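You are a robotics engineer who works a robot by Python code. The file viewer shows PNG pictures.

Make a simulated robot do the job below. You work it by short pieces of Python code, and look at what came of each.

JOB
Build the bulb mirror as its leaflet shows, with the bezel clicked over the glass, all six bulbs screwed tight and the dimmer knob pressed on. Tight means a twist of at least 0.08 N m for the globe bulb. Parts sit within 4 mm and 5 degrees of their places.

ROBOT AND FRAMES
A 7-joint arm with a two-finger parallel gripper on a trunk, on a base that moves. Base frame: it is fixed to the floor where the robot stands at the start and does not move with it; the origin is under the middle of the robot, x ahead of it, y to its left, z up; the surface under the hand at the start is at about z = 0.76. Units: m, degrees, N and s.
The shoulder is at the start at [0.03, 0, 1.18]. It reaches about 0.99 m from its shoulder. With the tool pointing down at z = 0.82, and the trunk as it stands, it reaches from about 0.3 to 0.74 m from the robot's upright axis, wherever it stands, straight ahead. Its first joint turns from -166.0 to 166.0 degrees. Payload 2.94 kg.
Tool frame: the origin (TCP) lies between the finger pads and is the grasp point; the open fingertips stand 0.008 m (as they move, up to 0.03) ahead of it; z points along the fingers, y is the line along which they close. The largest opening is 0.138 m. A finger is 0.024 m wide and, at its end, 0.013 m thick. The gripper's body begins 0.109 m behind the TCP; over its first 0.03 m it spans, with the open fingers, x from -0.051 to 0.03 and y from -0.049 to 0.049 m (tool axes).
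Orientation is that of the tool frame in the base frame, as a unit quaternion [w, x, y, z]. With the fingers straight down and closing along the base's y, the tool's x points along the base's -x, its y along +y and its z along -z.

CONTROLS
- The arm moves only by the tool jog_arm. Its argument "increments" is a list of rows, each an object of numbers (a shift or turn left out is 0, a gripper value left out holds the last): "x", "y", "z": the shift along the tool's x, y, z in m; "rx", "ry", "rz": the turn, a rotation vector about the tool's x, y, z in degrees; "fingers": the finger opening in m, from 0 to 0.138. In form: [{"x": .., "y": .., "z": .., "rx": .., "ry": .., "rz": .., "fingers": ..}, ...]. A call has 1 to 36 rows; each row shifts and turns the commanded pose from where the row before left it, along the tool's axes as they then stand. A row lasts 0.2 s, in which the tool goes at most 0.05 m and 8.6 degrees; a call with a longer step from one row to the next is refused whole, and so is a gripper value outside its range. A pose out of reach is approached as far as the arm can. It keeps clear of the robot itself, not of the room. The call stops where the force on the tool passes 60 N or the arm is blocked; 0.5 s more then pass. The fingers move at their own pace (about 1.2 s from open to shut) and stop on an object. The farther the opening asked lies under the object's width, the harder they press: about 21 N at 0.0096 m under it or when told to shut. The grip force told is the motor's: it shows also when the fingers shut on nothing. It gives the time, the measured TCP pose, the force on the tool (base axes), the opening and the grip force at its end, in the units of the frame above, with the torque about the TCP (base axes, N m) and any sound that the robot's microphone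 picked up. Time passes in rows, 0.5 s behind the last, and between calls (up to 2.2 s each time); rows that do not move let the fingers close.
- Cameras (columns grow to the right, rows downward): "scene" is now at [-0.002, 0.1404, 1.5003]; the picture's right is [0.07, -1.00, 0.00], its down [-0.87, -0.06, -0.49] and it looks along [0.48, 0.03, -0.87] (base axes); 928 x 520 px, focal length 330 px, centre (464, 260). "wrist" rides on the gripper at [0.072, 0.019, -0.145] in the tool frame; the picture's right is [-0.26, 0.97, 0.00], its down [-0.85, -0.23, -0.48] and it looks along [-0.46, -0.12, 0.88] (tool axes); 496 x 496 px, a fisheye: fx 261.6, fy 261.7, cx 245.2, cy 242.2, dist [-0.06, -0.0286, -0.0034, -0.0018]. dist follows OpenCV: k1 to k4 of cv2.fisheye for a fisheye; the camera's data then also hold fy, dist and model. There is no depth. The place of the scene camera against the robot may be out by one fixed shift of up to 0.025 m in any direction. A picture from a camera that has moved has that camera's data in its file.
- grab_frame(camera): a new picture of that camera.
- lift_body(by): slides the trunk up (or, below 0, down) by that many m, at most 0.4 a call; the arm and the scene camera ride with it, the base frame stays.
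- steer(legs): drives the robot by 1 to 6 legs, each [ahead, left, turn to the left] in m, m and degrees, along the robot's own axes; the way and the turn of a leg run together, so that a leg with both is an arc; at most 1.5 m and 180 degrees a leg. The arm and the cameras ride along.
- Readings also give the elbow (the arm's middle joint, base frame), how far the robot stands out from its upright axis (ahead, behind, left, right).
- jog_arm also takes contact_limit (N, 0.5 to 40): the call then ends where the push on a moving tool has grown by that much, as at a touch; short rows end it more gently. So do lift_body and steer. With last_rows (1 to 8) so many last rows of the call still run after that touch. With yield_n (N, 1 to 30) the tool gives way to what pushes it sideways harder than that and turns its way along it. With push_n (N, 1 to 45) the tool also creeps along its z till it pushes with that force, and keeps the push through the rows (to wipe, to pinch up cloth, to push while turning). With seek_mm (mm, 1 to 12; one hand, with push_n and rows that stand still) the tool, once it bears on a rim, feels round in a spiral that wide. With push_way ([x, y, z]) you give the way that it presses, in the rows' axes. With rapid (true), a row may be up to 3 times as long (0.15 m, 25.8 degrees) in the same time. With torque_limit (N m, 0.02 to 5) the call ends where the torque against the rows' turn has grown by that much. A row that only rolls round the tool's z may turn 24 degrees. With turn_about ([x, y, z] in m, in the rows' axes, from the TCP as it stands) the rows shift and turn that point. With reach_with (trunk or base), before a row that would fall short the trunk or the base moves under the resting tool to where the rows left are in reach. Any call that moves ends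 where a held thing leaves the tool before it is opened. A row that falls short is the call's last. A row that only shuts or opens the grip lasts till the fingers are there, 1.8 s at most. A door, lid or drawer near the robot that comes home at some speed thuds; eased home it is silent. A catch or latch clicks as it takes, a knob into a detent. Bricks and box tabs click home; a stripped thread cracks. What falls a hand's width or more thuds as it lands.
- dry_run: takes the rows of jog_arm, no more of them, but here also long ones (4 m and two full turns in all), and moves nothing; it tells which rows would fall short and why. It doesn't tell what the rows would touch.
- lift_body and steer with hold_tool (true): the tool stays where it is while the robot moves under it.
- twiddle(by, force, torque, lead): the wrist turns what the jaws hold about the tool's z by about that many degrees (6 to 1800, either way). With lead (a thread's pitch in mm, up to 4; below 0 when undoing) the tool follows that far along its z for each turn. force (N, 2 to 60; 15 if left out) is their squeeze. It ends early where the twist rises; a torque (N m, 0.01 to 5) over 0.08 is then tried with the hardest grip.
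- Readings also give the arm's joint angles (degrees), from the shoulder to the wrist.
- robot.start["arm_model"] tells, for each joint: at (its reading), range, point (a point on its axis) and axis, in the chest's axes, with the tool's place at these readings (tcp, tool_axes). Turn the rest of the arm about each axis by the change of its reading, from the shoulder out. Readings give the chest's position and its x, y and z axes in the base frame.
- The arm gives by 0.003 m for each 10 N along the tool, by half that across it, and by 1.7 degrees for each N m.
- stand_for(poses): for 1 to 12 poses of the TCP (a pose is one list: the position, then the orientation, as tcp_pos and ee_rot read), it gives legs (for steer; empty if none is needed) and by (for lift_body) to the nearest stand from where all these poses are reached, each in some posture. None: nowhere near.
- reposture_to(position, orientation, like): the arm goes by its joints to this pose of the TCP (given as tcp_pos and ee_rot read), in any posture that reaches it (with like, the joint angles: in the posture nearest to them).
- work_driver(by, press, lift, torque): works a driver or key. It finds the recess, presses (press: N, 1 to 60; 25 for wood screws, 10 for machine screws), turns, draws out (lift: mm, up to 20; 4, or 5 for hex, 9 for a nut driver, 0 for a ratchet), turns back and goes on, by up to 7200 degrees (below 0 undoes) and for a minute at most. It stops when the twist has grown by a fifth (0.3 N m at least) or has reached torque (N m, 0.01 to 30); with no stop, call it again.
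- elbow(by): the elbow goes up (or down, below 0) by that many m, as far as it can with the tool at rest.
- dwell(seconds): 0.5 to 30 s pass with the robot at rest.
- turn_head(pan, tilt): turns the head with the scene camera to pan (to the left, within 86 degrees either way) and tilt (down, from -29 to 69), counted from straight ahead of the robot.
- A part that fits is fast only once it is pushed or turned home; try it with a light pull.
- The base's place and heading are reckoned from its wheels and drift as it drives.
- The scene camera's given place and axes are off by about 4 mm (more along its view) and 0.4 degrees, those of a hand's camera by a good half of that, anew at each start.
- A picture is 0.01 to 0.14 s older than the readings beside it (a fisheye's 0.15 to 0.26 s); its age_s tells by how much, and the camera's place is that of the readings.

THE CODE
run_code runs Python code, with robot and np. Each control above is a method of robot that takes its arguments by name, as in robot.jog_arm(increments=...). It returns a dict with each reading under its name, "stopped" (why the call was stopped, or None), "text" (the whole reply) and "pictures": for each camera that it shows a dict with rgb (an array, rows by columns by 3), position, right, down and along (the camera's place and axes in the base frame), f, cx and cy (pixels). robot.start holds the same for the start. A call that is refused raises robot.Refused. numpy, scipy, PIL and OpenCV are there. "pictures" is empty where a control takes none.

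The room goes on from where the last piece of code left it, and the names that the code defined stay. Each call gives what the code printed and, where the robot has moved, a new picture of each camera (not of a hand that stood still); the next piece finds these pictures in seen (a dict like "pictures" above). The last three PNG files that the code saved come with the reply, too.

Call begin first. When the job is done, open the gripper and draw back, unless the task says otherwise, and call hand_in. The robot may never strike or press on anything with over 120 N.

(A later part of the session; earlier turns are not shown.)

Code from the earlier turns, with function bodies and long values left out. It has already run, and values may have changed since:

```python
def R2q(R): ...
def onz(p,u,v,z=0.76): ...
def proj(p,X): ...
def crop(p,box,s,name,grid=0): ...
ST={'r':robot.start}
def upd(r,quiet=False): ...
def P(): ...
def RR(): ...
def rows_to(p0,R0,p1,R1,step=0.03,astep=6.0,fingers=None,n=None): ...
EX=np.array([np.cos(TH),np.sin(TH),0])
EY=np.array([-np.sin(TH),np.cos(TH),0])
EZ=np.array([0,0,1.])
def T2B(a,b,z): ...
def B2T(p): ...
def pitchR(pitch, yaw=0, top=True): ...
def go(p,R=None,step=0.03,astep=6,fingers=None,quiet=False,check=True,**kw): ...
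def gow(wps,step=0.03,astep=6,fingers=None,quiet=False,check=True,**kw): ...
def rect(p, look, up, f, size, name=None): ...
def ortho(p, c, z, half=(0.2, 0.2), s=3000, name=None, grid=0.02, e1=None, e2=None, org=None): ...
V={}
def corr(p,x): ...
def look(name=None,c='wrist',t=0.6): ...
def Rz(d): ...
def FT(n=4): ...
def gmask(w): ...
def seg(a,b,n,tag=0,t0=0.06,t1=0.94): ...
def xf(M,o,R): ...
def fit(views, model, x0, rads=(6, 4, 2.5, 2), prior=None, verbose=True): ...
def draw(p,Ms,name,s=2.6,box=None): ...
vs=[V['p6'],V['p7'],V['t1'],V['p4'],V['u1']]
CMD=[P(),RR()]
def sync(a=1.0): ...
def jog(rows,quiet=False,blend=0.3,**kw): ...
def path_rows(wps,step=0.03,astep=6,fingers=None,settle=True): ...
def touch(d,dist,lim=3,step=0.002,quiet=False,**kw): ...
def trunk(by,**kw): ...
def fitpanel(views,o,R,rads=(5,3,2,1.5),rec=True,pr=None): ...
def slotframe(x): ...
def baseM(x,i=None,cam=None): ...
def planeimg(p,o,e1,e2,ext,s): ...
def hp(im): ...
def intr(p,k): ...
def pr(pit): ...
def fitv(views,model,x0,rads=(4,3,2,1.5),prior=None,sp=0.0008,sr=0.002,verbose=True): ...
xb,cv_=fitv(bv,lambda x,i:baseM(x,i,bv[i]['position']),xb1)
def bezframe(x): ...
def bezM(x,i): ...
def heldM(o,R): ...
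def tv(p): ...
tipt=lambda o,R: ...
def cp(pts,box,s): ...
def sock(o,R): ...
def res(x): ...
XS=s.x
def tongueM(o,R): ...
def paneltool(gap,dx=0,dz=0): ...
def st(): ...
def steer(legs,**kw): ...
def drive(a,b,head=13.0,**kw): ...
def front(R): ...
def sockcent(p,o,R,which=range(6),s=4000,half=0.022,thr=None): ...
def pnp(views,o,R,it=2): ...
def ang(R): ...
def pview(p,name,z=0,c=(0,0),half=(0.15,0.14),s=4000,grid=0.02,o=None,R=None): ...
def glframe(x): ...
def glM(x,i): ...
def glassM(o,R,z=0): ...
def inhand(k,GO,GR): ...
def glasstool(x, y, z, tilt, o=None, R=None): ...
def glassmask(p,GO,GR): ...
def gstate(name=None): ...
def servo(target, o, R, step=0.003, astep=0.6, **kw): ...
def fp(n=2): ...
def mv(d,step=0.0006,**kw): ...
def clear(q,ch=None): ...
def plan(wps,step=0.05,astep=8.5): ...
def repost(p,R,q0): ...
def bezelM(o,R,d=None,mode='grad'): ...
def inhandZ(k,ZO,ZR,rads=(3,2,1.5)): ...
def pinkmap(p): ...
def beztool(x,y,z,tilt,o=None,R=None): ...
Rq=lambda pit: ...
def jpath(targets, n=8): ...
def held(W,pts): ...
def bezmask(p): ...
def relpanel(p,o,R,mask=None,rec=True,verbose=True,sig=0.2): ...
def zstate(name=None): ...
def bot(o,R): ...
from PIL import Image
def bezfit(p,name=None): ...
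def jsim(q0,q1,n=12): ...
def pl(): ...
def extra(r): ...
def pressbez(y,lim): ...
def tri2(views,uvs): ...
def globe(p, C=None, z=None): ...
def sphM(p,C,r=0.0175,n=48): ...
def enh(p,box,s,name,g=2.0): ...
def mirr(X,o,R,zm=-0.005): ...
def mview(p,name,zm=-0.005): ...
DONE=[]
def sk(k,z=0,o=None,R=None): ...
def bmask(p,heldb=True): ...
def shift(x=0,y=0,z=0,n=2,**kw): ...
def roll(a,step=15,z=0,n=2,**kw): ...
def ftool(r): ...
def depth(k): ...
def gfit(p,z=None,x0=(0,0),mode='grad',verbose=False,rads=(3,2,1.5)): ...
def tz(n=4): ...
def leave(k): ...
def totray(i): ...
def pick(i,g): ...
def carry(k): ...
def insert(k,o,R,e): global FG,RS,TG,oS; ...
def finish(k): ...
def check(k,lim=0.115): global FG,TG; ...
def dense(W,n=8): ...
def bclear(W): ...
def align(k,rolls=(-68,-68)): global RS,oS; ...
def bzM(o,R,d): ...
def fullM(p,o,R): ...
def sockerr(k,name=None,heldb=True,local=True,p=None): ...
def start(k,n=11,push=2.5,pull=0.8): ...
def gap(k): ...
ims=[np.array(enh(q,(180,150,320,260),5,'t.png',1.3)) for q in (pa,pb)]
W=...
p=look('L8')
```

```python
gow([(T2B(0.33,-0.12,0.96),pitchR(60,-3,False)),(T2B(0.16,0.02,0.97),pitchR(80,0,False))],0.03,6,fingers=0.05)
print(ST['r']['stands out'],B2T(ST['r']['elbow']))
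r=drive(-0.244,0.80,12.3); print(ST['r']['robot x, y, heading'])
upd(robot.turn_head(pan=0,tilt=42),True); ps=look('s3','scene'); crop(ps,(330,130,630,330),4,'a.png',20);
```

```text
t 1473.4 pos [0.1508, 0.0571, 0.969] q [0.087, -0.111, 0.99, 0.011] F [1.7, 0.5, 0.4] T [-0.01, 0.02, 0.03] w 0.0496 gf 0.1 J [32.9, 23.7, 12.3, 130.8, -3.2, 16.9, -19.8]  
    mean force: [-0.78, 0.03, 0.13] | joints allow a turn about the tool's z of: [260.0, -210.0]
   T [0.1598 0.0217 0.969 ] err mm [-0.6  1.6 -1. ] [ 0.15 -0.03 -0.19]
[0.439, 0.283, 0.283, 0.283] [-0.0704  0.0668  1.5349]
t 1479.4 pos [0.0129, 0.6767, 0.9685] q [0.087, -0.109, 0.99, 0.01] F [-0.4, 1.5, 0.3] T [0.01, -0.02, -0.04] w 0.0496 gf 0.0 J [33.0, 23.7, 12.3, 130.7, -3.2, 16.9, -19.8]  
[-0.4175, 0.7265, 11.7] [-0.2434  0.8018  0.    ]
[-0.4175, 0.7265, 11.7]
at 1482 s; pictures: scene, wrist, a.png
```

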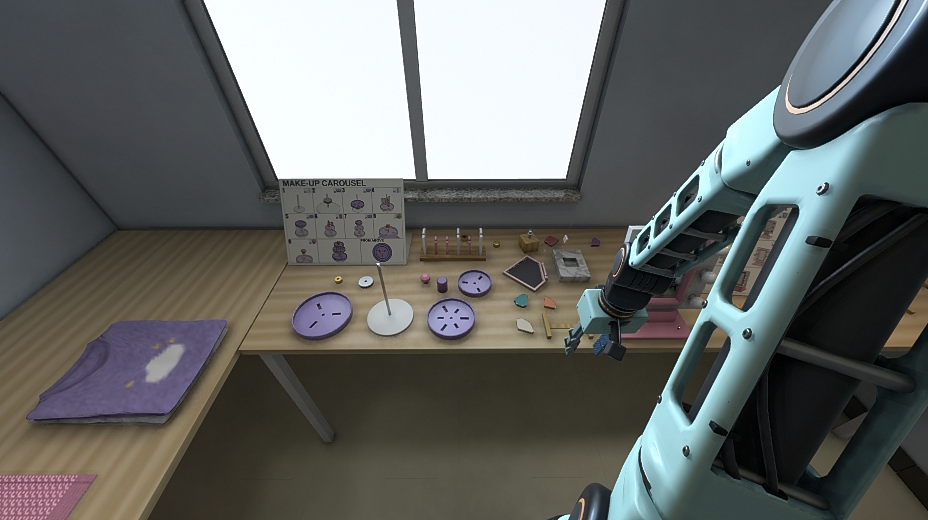

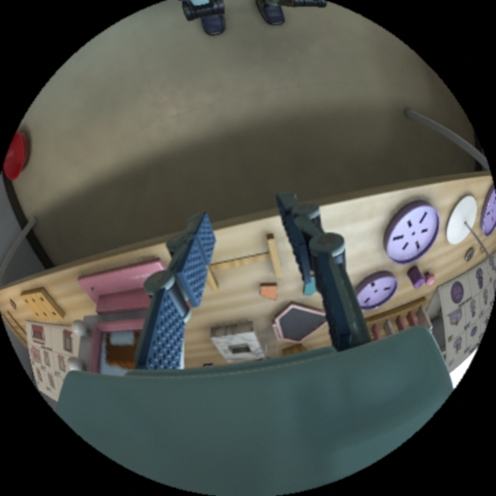

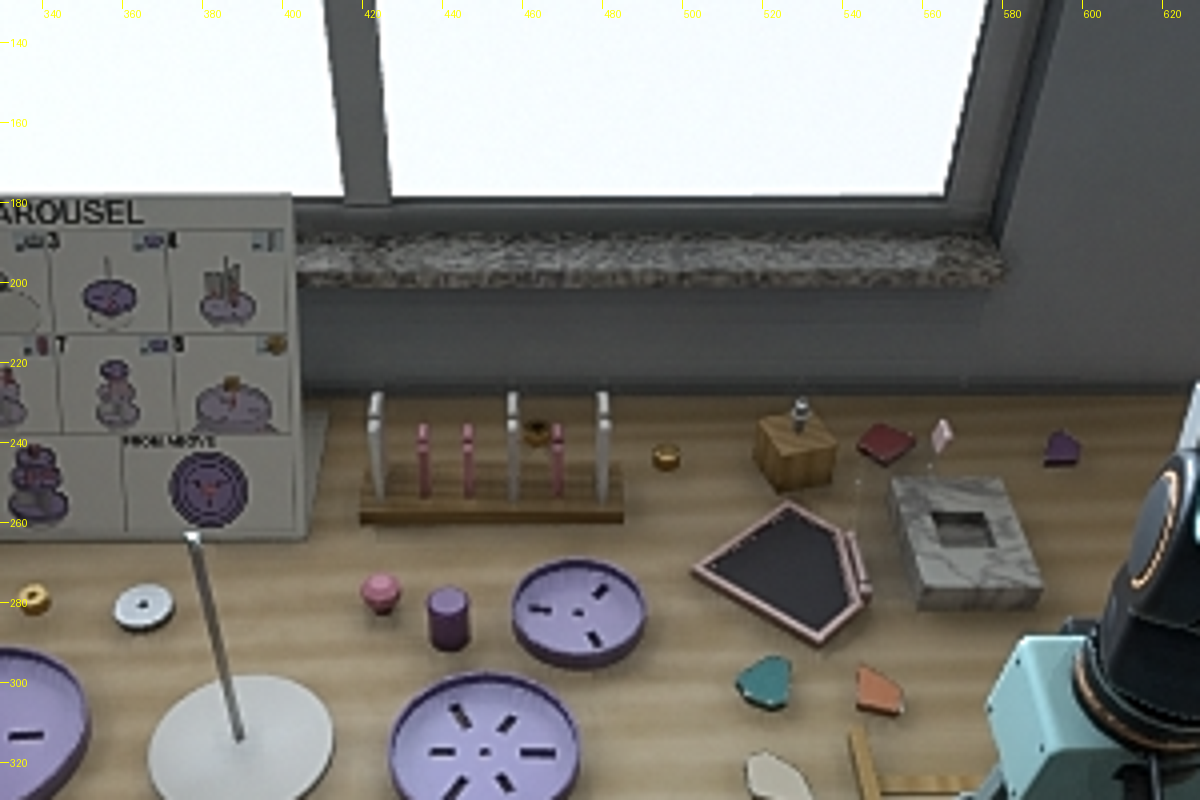

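```python
pc=corr(ps,XS)
for n,(u,v,z) in dict(knob=(496,243,0.772),rackR=(485,259.5,0.761),rackRb=(484.5,245,0.775),blockL=(518,245,0.761),blockF=(524,252,0.761),boxL=(503,272,0.772),wall=(496,228,0.761),lidb=(546,278,0.775)).items(): print(n,B2T(onz(pc,u,v,z)))
ortho(pc,(0.58,0.83),0.765,(0.25,0.25),2200,'a.png',0.05)
K0=onz(pc,496,243,0.772)
Rk=pitchR(65,0,False)
print(robot.stand_for(poses=[[*(K0-Rk[:,2]*0.028).tolist(),*R2q(Rk)],[*(K0+[0,0,0.1]-Rk[:,2]*0.028).tolist(),*R2q(Rk)]])['text'])
```

```text
knob [0.7611 0.7737 0.772 ]
rackR [0.6785 0.8221 0.761 ]
rackRb [0.7464 0.8193 0.775 ]
blockL [0.76   0.6877 0.761 ]
blockF [0.717  0.6715 0.761 ]
boxL [0.5978 0.7661 0.772 ]
wall [0.8751 0.7613 0.761 ]
lidb [0.5605 0.6244 0.775 ]
legs: [[0.3, 0.0, 0.0]]
by: 0.0
at 1482 s; pictures: scene, wrist, a.png
```

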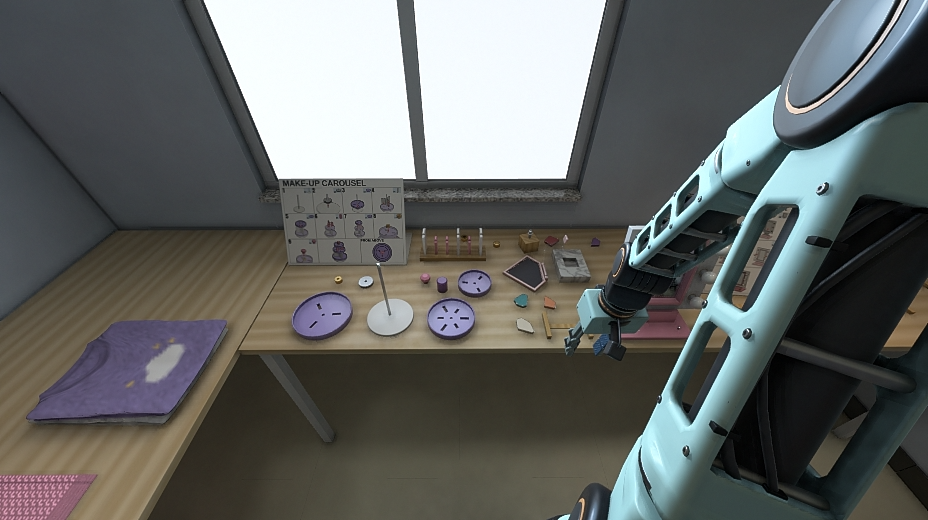

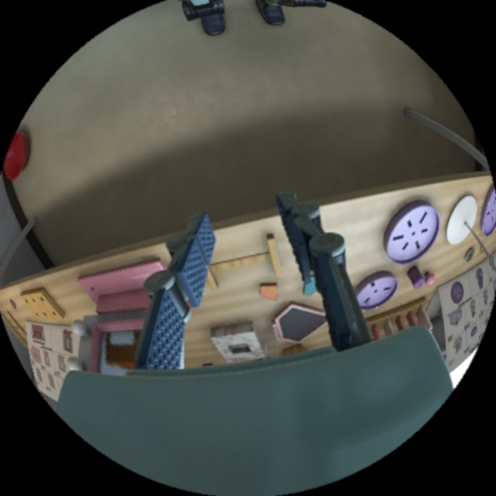

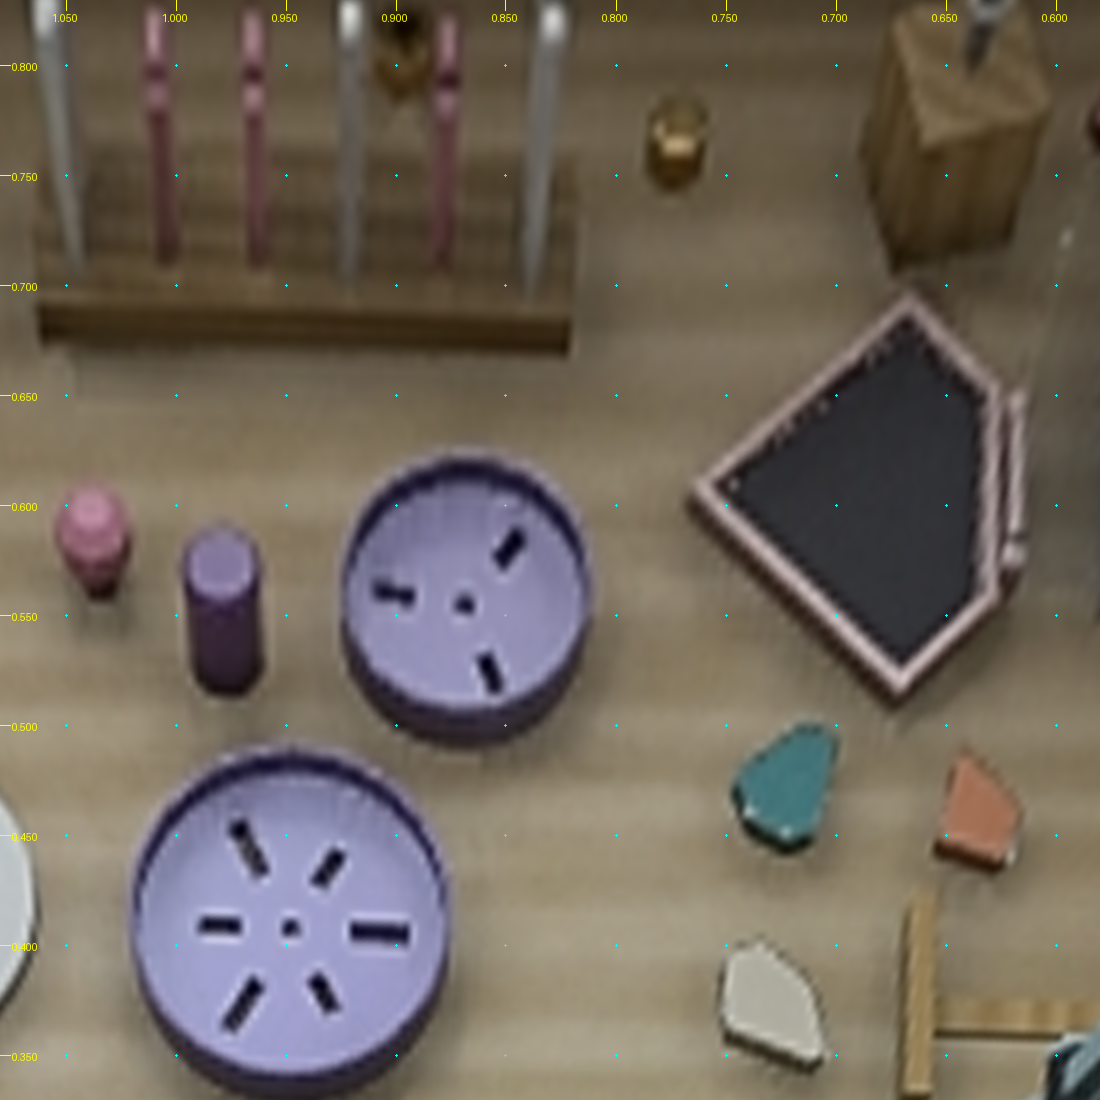

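```python
go(P()+[0,0,0.08],None,quiet=True)
r=drive(-0.09,0.74,11.7)
trunk(-0.09)
Rk=pitchR(62,12,False)
W=[(T2B(0.50,0.72,0.99),pitchR(70,8,False)),(K0+[0,0,0.10]-Rk[:,2]*0.028,Rk),(K0-Rk[:,2]*0.028,Rk)]
plan(W)
ps=look('s4','scene'); pc=corr(ps,XS); ortho(pc,(0.58,0.78),0.765,(0.3,0.3),1800,'a.png',0.05);
```

```text
t 1484.8 pos [0.1773, 0.6507, 1.0489] q [0.087, -0.108, 0.99, 0.01] F [-0.4, 0.1, 0.8] T [0.02, 0.01, 0.0] w 0.0496 gf 0.1 J [36.3, 12.3, 15.7, 128.2, 1.1, 30.7, -22.8]  
[-0.2515, 0.6988, 11.5] [-0.0879  0.7375  0.    ]
t 1487.5 pos [0.1765, 0.6507, 0.9595] q [0.088, -0.108, 0.99, 0.01] F [-0.2, 0.6, 0.0] T [-0.02, -0.01, -0.01] w 0.0496 gf 0.1 J [36.3, 12.3, 15.8, 128.2, 1.0, 30.6, -22.8]  
[ 16.  25.  18. 106.  -7.  31.  -5.] 0.0002 elb [0.12 0.69 1.44] wr [0.41 0.71 1.25] {'upper': 0.436, 'fore': 0.19, 'wrist': 0.101, 'cam': 0.194}
[  4.  68.  16.  45. -12.  41.  -7.] 0.0002 elb [0.29 0.71 1.23] wr [0.62 0.74 1.14] {'upper': 0.244, 'fore': 0.217, 'wrist': 0.181, 'cam': 0.212}
[  3.  78.  16.  41. -13.  34.  -8.] 0.0001 elb [0.3  0.72 1.17] wr [0.62 0.74 1.04] {'upper': 0.213, 'fore': 0.194, 'wrist': 0.254, 'cam': 0.3}
every row is in reach
at 1489 s; pictures: scene, wrist, a.png
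```

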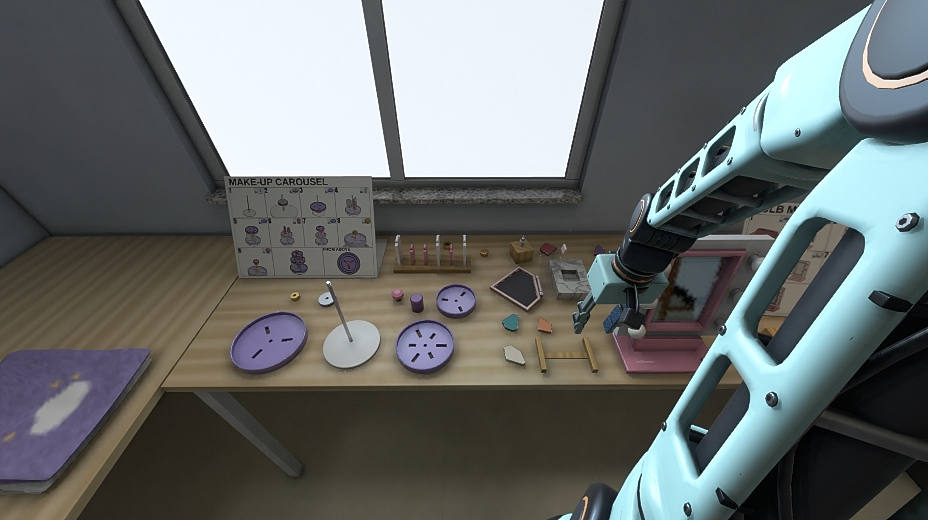

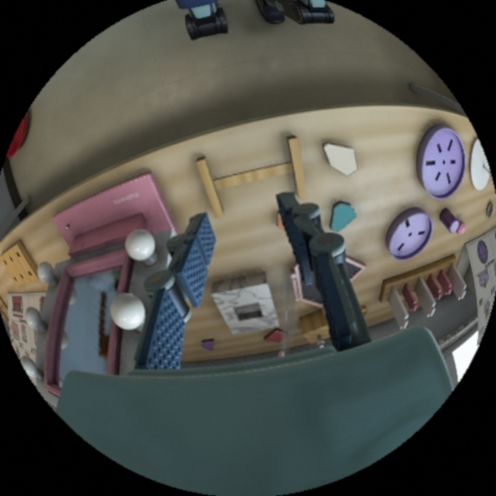

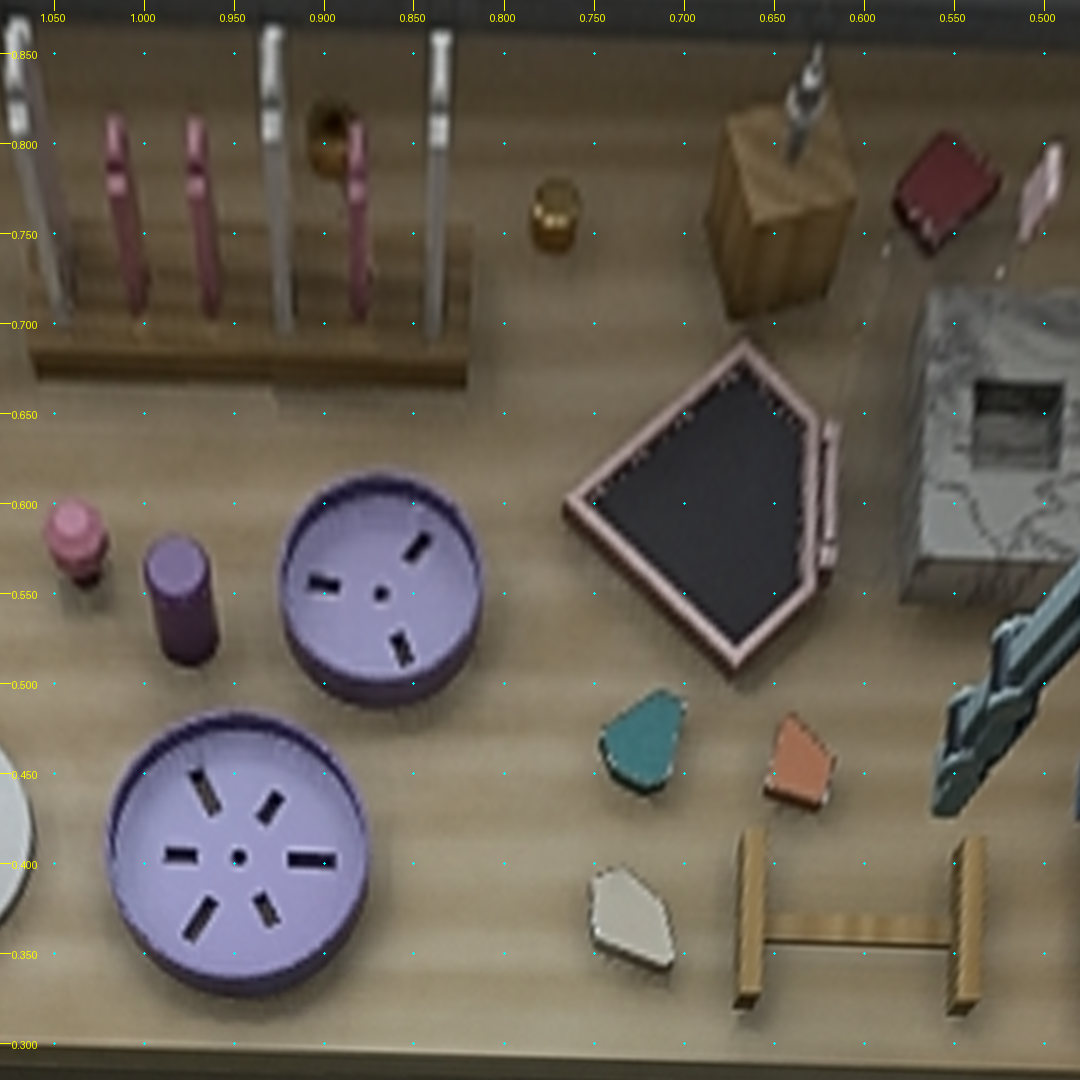

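```python
K0=T2B(0.757,0.772,0.772)
W=[(T2B(0.45,0.72,1.0),pitchR(72,8,False)),(T2B(0.66,0.76,0.95),pitchR(66,10,False)),(K0+[0,0,0.10]-Rk[:,2]*0.028,Rk)]
gow(W,0.03,6,fingers=0.04); jog([dict()]*2,True); p1=look('n1')
go(K0-Rk[:,2]*0.075,Rk,0.015,contact_limit=3); jog([dict()]*2,True); p2=look('n2')
a=rect(p1,K0,EZ,3000,(600,600))['rgb']; b=rect(p2,K0,EZ,3000,(600,600))['rgb']
Image.fromarray(np.clip(np.hstack([a,b])*1.3,0,255).astype(np.uint8)).save('a.png')
```

```text
t 1493.0 pos [0.5538, 0.9152, 0.8978] q [0.234, -0.207, 0.948, 0.054] F [0.0, -0.2, -0.2] T [0.0, 0.0, 0.01] w 0.0397 gf 0.0 J [4.1, 67.1, 15.5, 46.6, -11.2, 40.2, -7.7]  
    mean force: [0.51, 0.32, -0.54] | joints allow a turn about the tool's z of: [200.0, -180.0]
   T [0.7455 0.7672 0.8978] err mm [ 1.8 -1.7  1.1] [ 0.2   0.31 -0.29]
t 1497.6 pos [0.5318, 0.9066, 0.8384] q [0.235, -0.206, 0.948, 0.054] F [-0.3, 0.5, -0.2] T [-0.02, 0.0, 0.03] w 0.0397 gf 0.0 J [5.1, 67.4, 14.5, 56.6, -11.6, 29.9, -7.2]  
    mean force: [0.29, 0.22, -0.53] | joints allow a turn about the tool's z of: [210.0, -190.0]
   T [0.7221 0.7637 0.8384] err mm [-0.2 -1.   0.2] [ 0.25  0.21 -0.4 ]
at 1499 s; pictures: scene, wrist, a.png
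```

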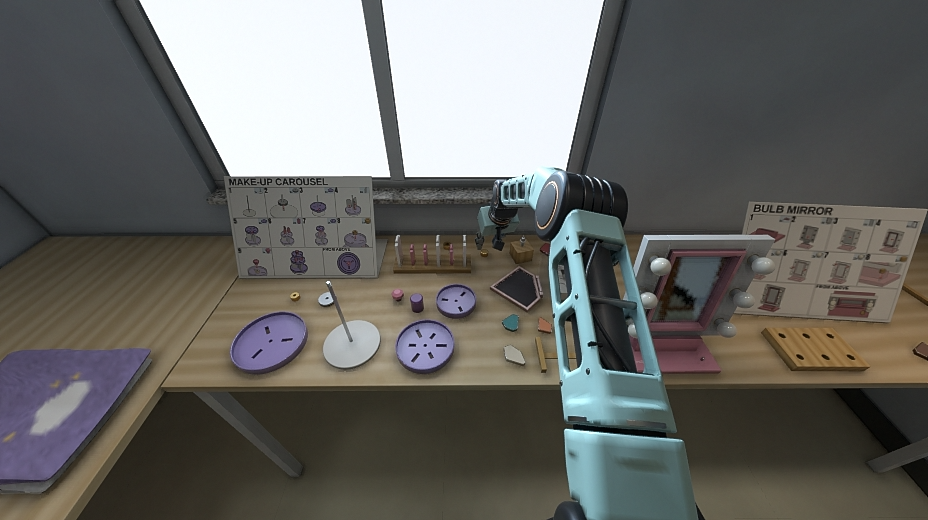

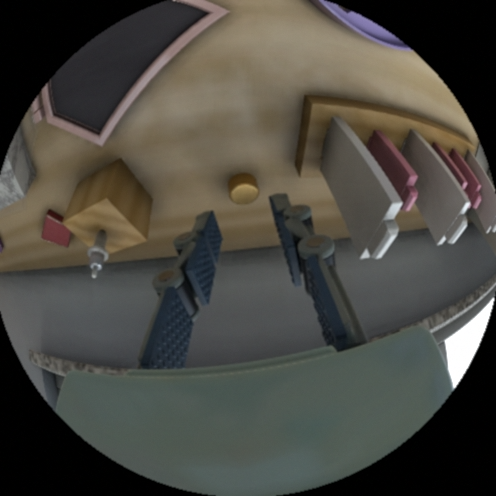

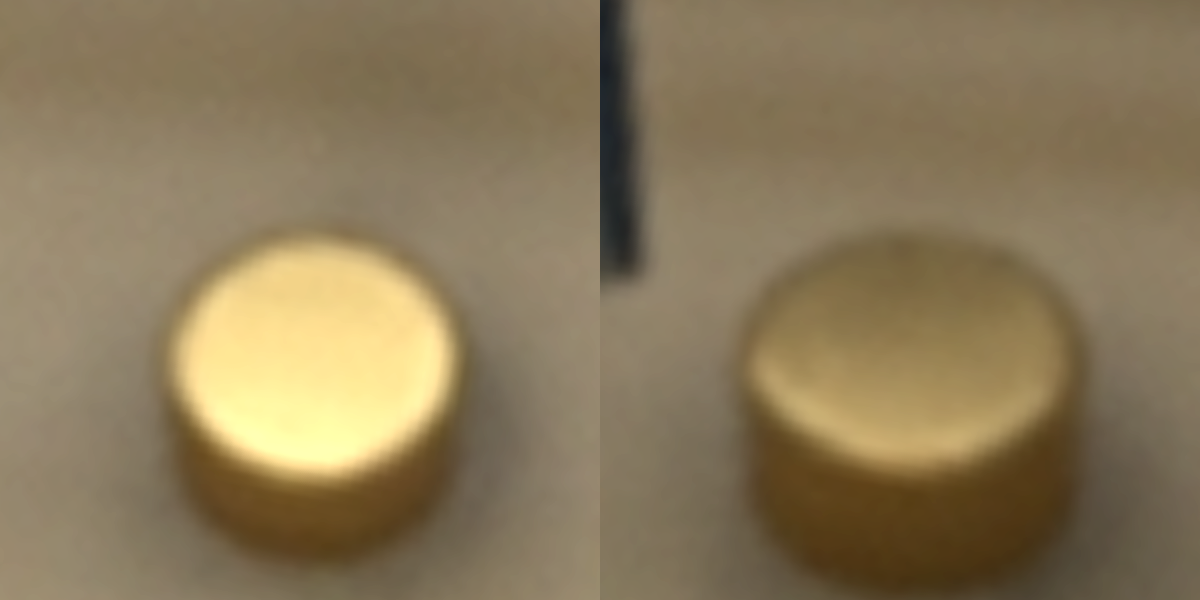

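```python
go(K0+[0,0,0.11]-Rk[:,2]*0.028-EY*0.06+EX*0.02,pitchR(72,12,False),0.02); jog([dict()]*2,True); p3=look('n3')
def cylM(p,c,r,h,Rc=None,n=14,rim=True):
    # silhouette of an upright cylinder with its foot at c
    Rc=np.eye(3) if Rc is None else Rc
    d=Rc.T@(p['position']-c); ph=np.arctan2(d[1],d[0]); al=np.arccos(min(1,r/np.hypot(d[0],d[1])))
    def arc(t0,t1,z,rr): 
        t=np.linspace(t0,t1,n); return np.c_[rr*np.cos(t),rr*np.sin(t),np.full(n,z),-np.sin(t),np.cos(t),np.zeros(n)]
    M=[arc(ph-al*0.9,ph+al*0.9,0,r),arc(ph+al*1.08,ph+2*np.pi-al*1.08,h,r)]
    for s in (-1,1):
        q=np.array([r*np.cos(ph+s*al),r*np.sin(ph+s*al),0]); M.append(seg(q,q+[0,0,h],4,0,0.15,0.85))
    L=[(xf(np.vstack(M),c,Rc),'chroma')]
    if rim: L.append((xf(arc(ph-al*0.85,ph+al*0.85,h,r),c,Rc),'grad'))
    return L
vs=[V['n1'],V['n2'],V['n3']]
md=lambda x,i:cylM(vs[i],T2B(*x[:3]),x[3],x[4])
xk=fit(vs,md,[0.7505,0.7705,0.761,0.0125,0.014],(4,3,2,1.5)); print(xk)
ims=[]
for i,p in enumerate(vs):
    u,v=proj(p,T2B(*xk[:3])).astype(int); ims.append(np.array(draw(p,md(xk,i),None,8,(u-25,v-22,u+25,v+28))))
Image.fromarray(np.hstack(ims)).save('a.png')
for i,p in enumerate(vs):
    x=fit([p],lambda x,j:cylM(p,T2B(x[0],x[1],xk[2]),xk[3],xk[4]),xk[:2],(2,1.5),verbose=False); print(x)
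```

```text
DRY: would fall short: row 4, 5 (row 4: the arm is stretched; short by 0.01 m and 1.0 degrees; no clear posture reaches the last pose from here; it does with the base 0.1 m ahead and 0.0 to the left; it does with the tool turned by [13.0, -27.0, 0.0] degrees about the base axes; with reach_with the robot looks for a place from which the rows are in reach)
Traceback (most recent call last):
  File "code150", line 1, in <module>
    go(K0+[0,0,0.11]-Rk[:,2]*0.028-EY*0.06+EX*0.02,pitchR(72,12,False),0.02); jog([dict()]*2,True); p3=look('n3')
    ~~^^^^^^^^^^^^^^^^^^^^^^^^^^^^^^^^^^^^^^^^^^^^^^^^^^^^^^^^^^^^^^^^^^^^^^
  File "code6", line 15, in go
    def go(p,R=None,step=0.03,astep=6,fingers=None,quiet=False,check=True,**kw): return gow([(p,R)],step,astep,fingers,quiet,check,**kw)
                                                                                        ~~~^^^^^^^^^^^^^^^^^^^^^^^^^^^^^^^^^^^^^^^^^^^^^
  File "code6", line 21, in gow
    print('DRY:',d['text']); raise RuntimeError('not in reach')
                             ^^^^^^^^^^^^^^^^^^^^^^^^^^^^^^^^^^
RuntimeError: not in reach
at 1499 s; pictures: scene, wrist
```

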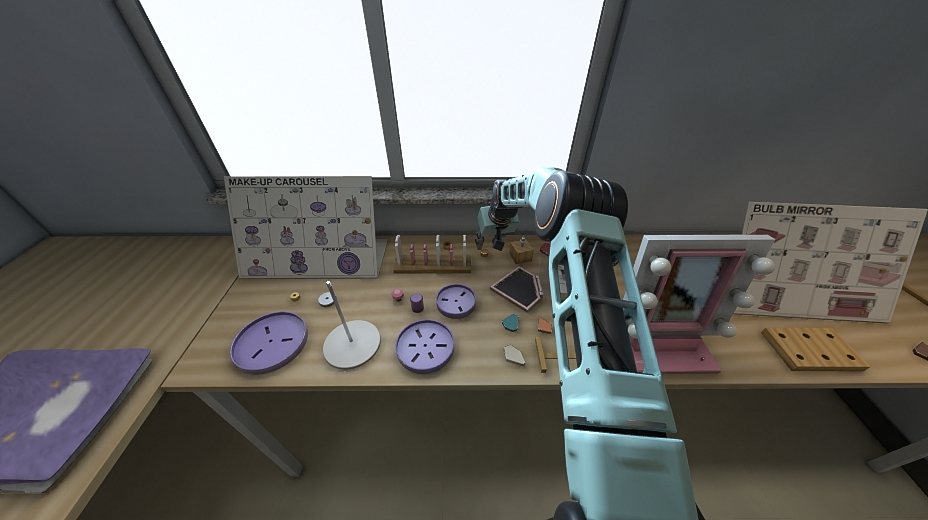

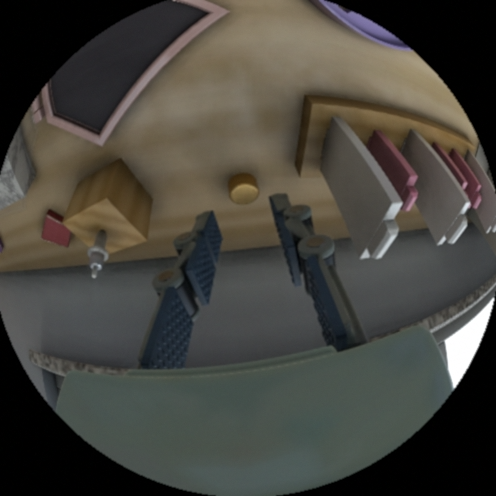

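```python
R3=pitchR(46,10,False)
go(K0-R3[:,2]*0.085-EY*0.004,R3,0.02,4); jog([dict()]*2,True); p3=look('n3')
def cylM(p,c,r,h,Rc=None,n=14,rim=True):
    # silhouette of an upright cylinder with its foot at c
    Rc=np.eye(3) if Rc is None else Rc
    d=Rc.T@(p['position']-c); ph=np.arctan2(d[1],d[0]); al=np.arccos(min(1,r/np.hypot(d[0],d[1])))
    def arc(t0,t1,z,rr): 
        t=np.linspace(t0,t1,n); return np.c_[rr*np.cos(t),rr*np.sin(t),np.full(n,z),-np.sin(t),np.cos(t),np.zeros(n)]
    M=[arc(ph-al*0.9,ph+al*0.9,0,r),arc(ph+al*1.08,ph+2*np.pi-al*1.08,h,r)]
    for s in (-1,1):
        q=np.array([r*np.cos(ph+s*al),r*np.sin(ph+s*al),0]); M.append(seg(q,q+[0,0,h],4,0,0.15,0.85))
    L=[(xf(np.vstack(M),c,Rc),'chroma')]
    if rim: L.append((xf(arc(ph-al*0.85,ph+al*0.85,h,r),c,Rc),'grad'))
    return L
vs=[V['n1'],V['n2'],V['n3']]
md=lambda x,i:cylM(vs[i],T2B(*x[:3]),x[3],x[4])
xk=fit(vs,md,[0.7505,0.7705,0.761,0.0125,0.014],(4,3,2,1.5)); print(xk)
ims=[]
for i,p in enumerate(vs):
    u,v=proj(p,T2B(*xk[:3])).astype(int); ims.append(np.array(draw(p,md(xk,i),None,8,(u-25,v-22,u+25,v+28))))
Image.fromarray(np.hstack(ims)).save('a.png')
for i,p in enumerate(vs):
    x=fit([p],lambda x,j:cylM(p,T2B(x[0],x[1],xk[2]),xk[3],xk[4]),xk[:2],(2,1.5),verbose=False); print(x)
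```

```text
t 1500.2 pos [0.5108, 0.8951, 0.8343] q [0.369, -0.185, 0.908, 0.074] F [-0.2, 1.0, 0.0] T [0.05, -0.02, -0.02] w 0.0397 gf 0.1 J [7.8, 60.2, 12.5, 82.6, -11.6, -5.1, -5.4]  
    mean force: [-0.55, -0.36, 0.16] | joints allow a turn about the tool's z of: [320.0, -300.0]
   T [0.6991 0.7573 0.8343] err mm [ 0.3 -0.4  1.2] [-0.03 -0.24 -0.02]
fit n 148 med res 0.35
[0.7497 0.7703 0.7616 0.0125 0.0136]
[0.7504 0.77  ]
[0.7489 0.7701]
[0.7499 0.7704]
at 1501 s; pictures: scene, wrist, a.png
```

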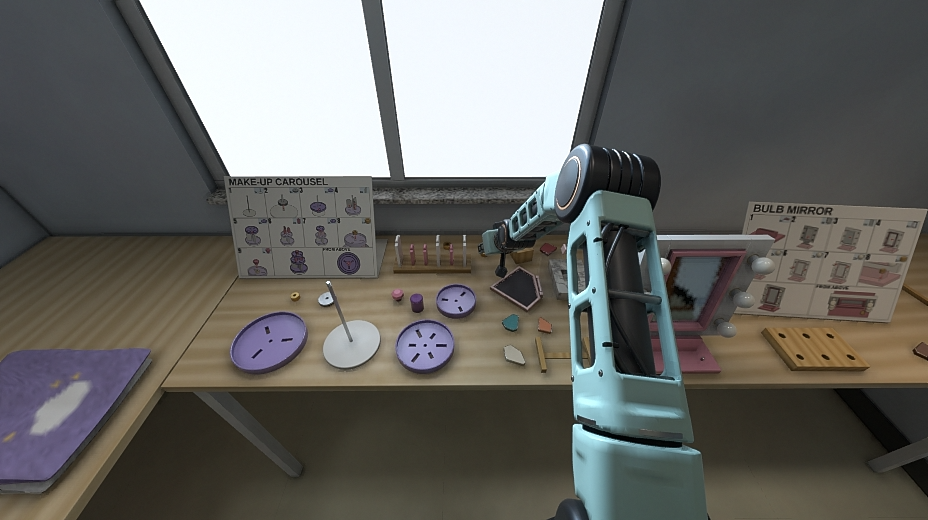

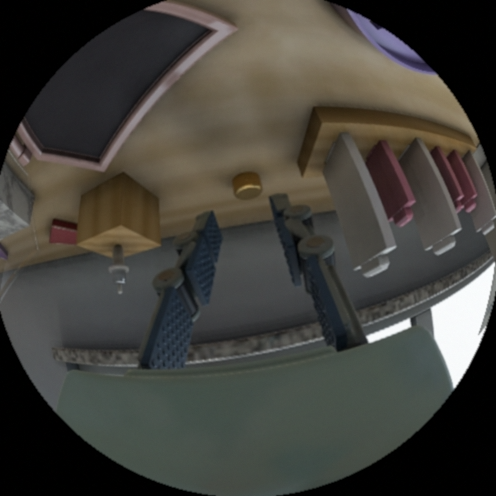

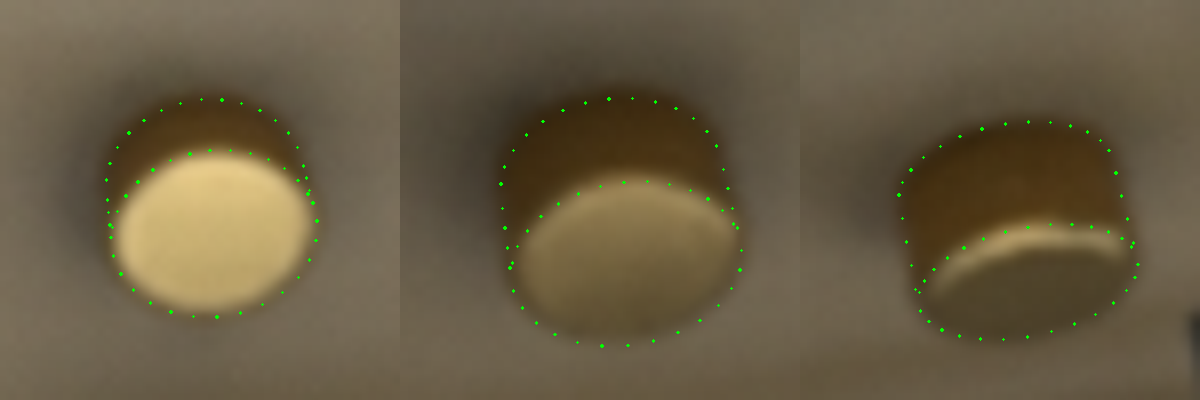

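```python
KR,KH=0.0125,0.0137
Kf=T2B(*xk[:3])
KL=np.array([0.006,0,0.0298])   # tool point that lies on the knob's axis, at the tip line
tk=Kf+[0,0,0.0052]-Rk@KL
print('low corner z',(tk+Rk@[0.012,0,0.0298])[2]-Kf[2])
go(tk-Rk[:,2]*0.04,Rk,0.015,4,quiet=True)
r=go(tk-Rk[:,2]*0.008,Rk,0.006,contact_limit=3,quiet=True); print(r['stopped']); jog([dict()]*2,True,blend=0)
def knobfit(p,c0,free_z=False,Rc=None):
    p=dict(p); p['mask']=gmask(p['w'])
    md=lambda x,i:cylM(p,c0+np.array([x[0],x[1],0]),KR,KH,Rc)
    x=fit([p],md,[0,0],(3,2,1.5),verbose=False); return c0+np.array([x[0],x[1],0]),md(x,0)
p=look('n4'); c,M=knobfit(p,Kf); err=c+[0,0,0.0052]-p['R']@KL-p['tcp']; print(B2T(c),'to go in tool',(p['R'].T@err*1000).round(1))
draw(p,M,'a.png',6,(180,150,320,280));
```

```text
low corner z 0.002383170623284636
None
[0.7486 0.7711 0.7616] to go in tool [1.7 0.4 8.3]
at 1506 s; pictures: scene, wrist, a.png
```

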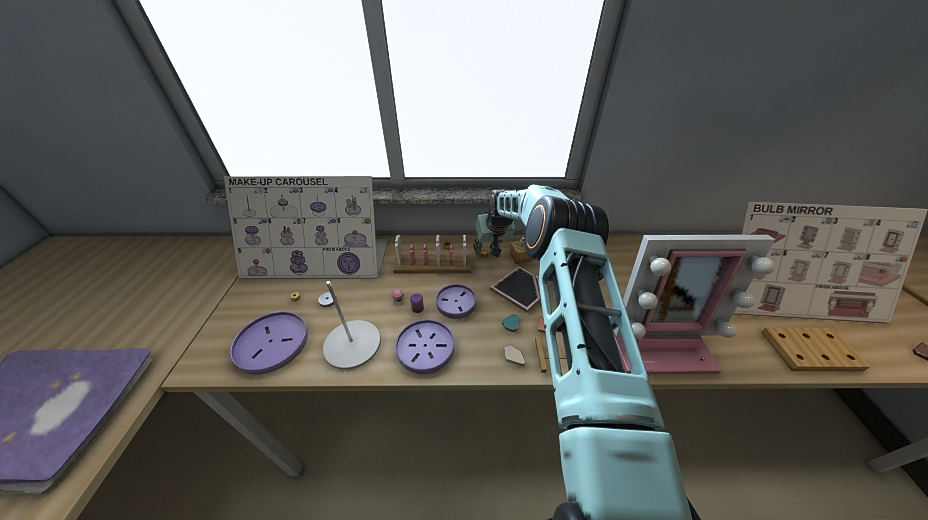

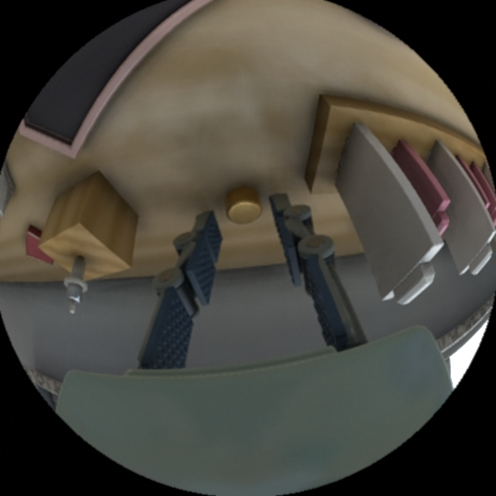

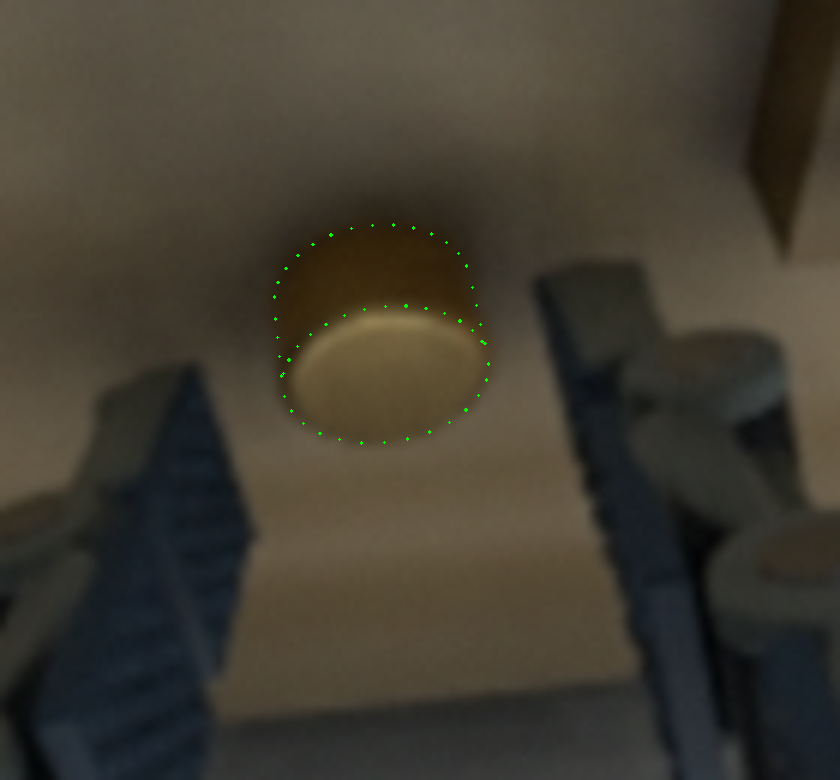

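```python
r=shift(0.001,0.0004,0.0065,2); F0,_=FT(2)
for i in range(12):
    r=jog(rows_to(CMD[0],CMD[1],CMD[0]-EZ*0.0006,CMD[1],0.01)+[dict()]*2,True,blend=0); F=np.array(r['mean force'])-F0
    print(i,'corner over table',round(((P()+RR()@[0.012,0,0.030])[2]-Kf[2])*1000,1),F.round(1))
    if F[2]>1.3: break
pT=look('n5'); cT,M=knobfit(pT,Kf); print(B2T(cT),'foot in tool',(pT['R'].T@(cT-pT['tcp'])*1000).round(1))
r=jog(rows_to(CMD[0],CMD[1],CMD[0]+EZ*0.0028,CMD[1],0.01)+[dict()]*3,True,blend=0); print(np.array(r['mean force'])-F0)
p=look('n6'); c,M=knobfit(p,Kf); print(B2T(c),'foot in tool',(p['R'].T@(c-p['tcp'])*1000).round(1),'corner',round(((P()+RR()@[0.012,0,0.030])[2]-Kf[2])*1000,1))
draw(p,M,'a.png',6,(180,150,320,280));
```

```text
0 corner over table 2.2 [0.3 0.2 0. ]
1 corner over table 1.8 [-0.3  0.1  0.2]
2 corner over table 0.8 [-0.3  0.3  0.4]
3 corner over table 0.9 [-0.2 -0.4 -0. ]
4 corner over table 0.2 [-0.4 -0.3  0.5]
5 corner over table -1.4 [-0.2  0.3  0.5]
6 corner over table -1.4 [-0.2 -0.1  0.3]
7 corner over table -1.1 [-0.4 -0.   0.1]
8 corner over table -1.1 [-0.1 -0.3  0.5]
9 corner over table -1.2 [-0.2  0.9  2.1]
[0.7485 0.7711 0.7616] foot in tool [ 6.4  0.6 31.6]
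[0.235 0.31  0.335]
[0.7476 0.7705 0.7616] foot in tool [ 7.4  0.8 32.8] corner 0.3
at 1517 s; pictures: scene, wrist, a.png
```

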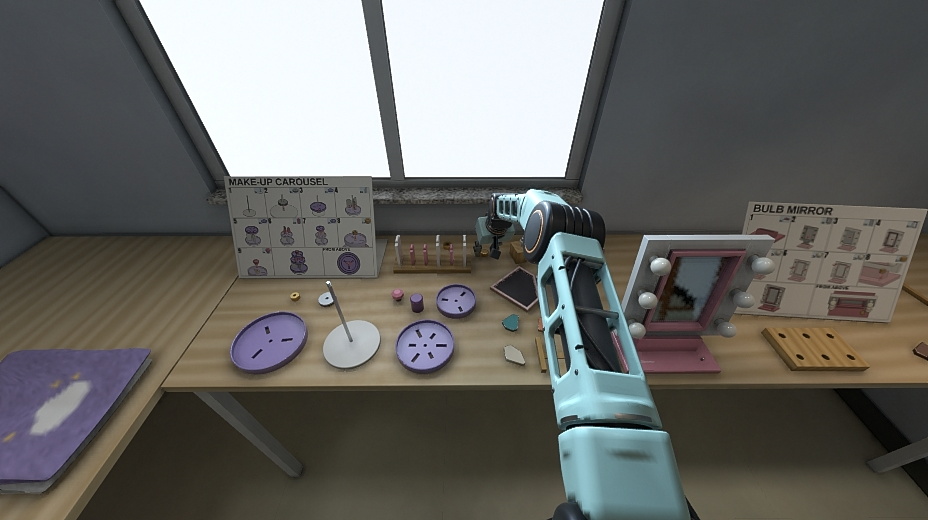

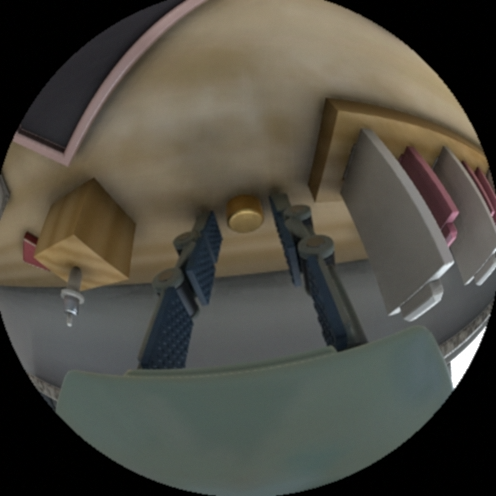

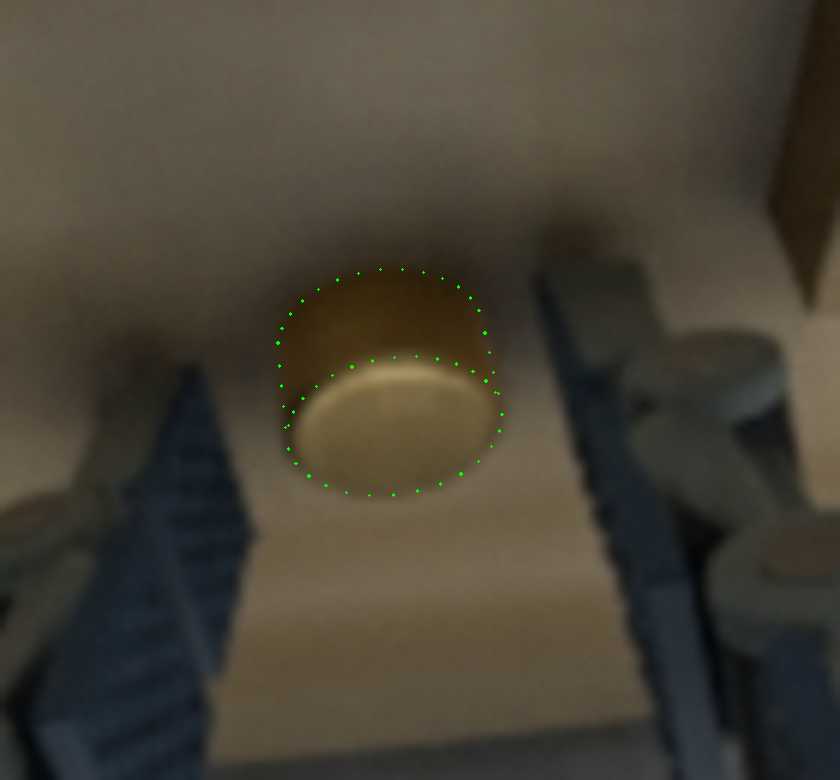

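```python
Kf=T2B(0.7497,0.7707,0.7603)
r=jog(rows_to(CMD[0],CMD[1],CMD[0]+EZ*0.0009+CMD[1][:,1]*0.0005,CMD[1],0.01)+[dict()]*3,True,blend=0)
p=look('n7'); c,M=knobfit(p,Kf); print(B2T(c),'foot in tool',(p['R'].T@(c-p['tcp'])*1000).round(1),'corner',round(((P()+RR()@[0.012,0,0.030])[2]-Kf[2])*1000,1))
for w in (0.032,0.027,0.022,0.012):
    r=jog([dict(fingers=w),dict()],True,blend=0); print(r['grip_width'],r['grasp_force'],(np.array(r['mean force'])-F0).round(1),extra(r))
p=look('n8'); c,M=knobfit(p,Kf); KO=p['R'].T@(c-p['tcp']); KRot=p['R'].T@np.eye(3); print(B2T(c),'foot in tool',(KO*1000).round(1))
a=np.array(draw(p,M,None,6,(195,165,295,255)))
r=go(CMD[0]+EZ*0.02,None,0.005,quiet=True); r=go(CMD[0]+EZ*0.04-Rk[:,2]*0.04,None,0.015); jog([dict()]*2,True)
p=look('n9'); b=np.array(draw(p,cylM(p,p['tcp']+p['R']@KO,KR,KH,p['R']@KRot),None,6,(195,165,295,255)))
Image.fromarray(np.hstack([a,b])).save('a.png')
```

```text
[0.7488 0.7716 0.7603] foot in tool [ 7.  -0.5 34.7] corner 1.8
0.0319 0.1 [ 0.2 -0.1  0. ] []
0.0269 0.1 [ 0.  -0.   0.2] []
0.026 7.7 [-0.3 -0.   0.2] []
0.026 19.0 [ 0.1 -0.   0.2] []
[0.7494 0.7724 0.7603] foot in tool [ 7.1 -0.5 36.1]
t 1525.0 pos [0.5299, 0.9077, 0.8898] q [0.236, -0.211, 0.947, 0.052] F [0.4, 0.0, -1.0] T [0.01, -0.01, 0.0] w 0.026 gf 19.7 J [6.1, 62.3, 16.5, 58.0, -13.3, 33.7, -6.0]  
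    mean force: [-0.24, 0.11, -0.03] | joints allow a turn about the tool's z of: [210.0, -190.0]
   T [0.7205 0.7652 0.8898] err mm [-0.5 -0.   0. ]
at 1526 s; pictures: scene, wrist, a.png
```

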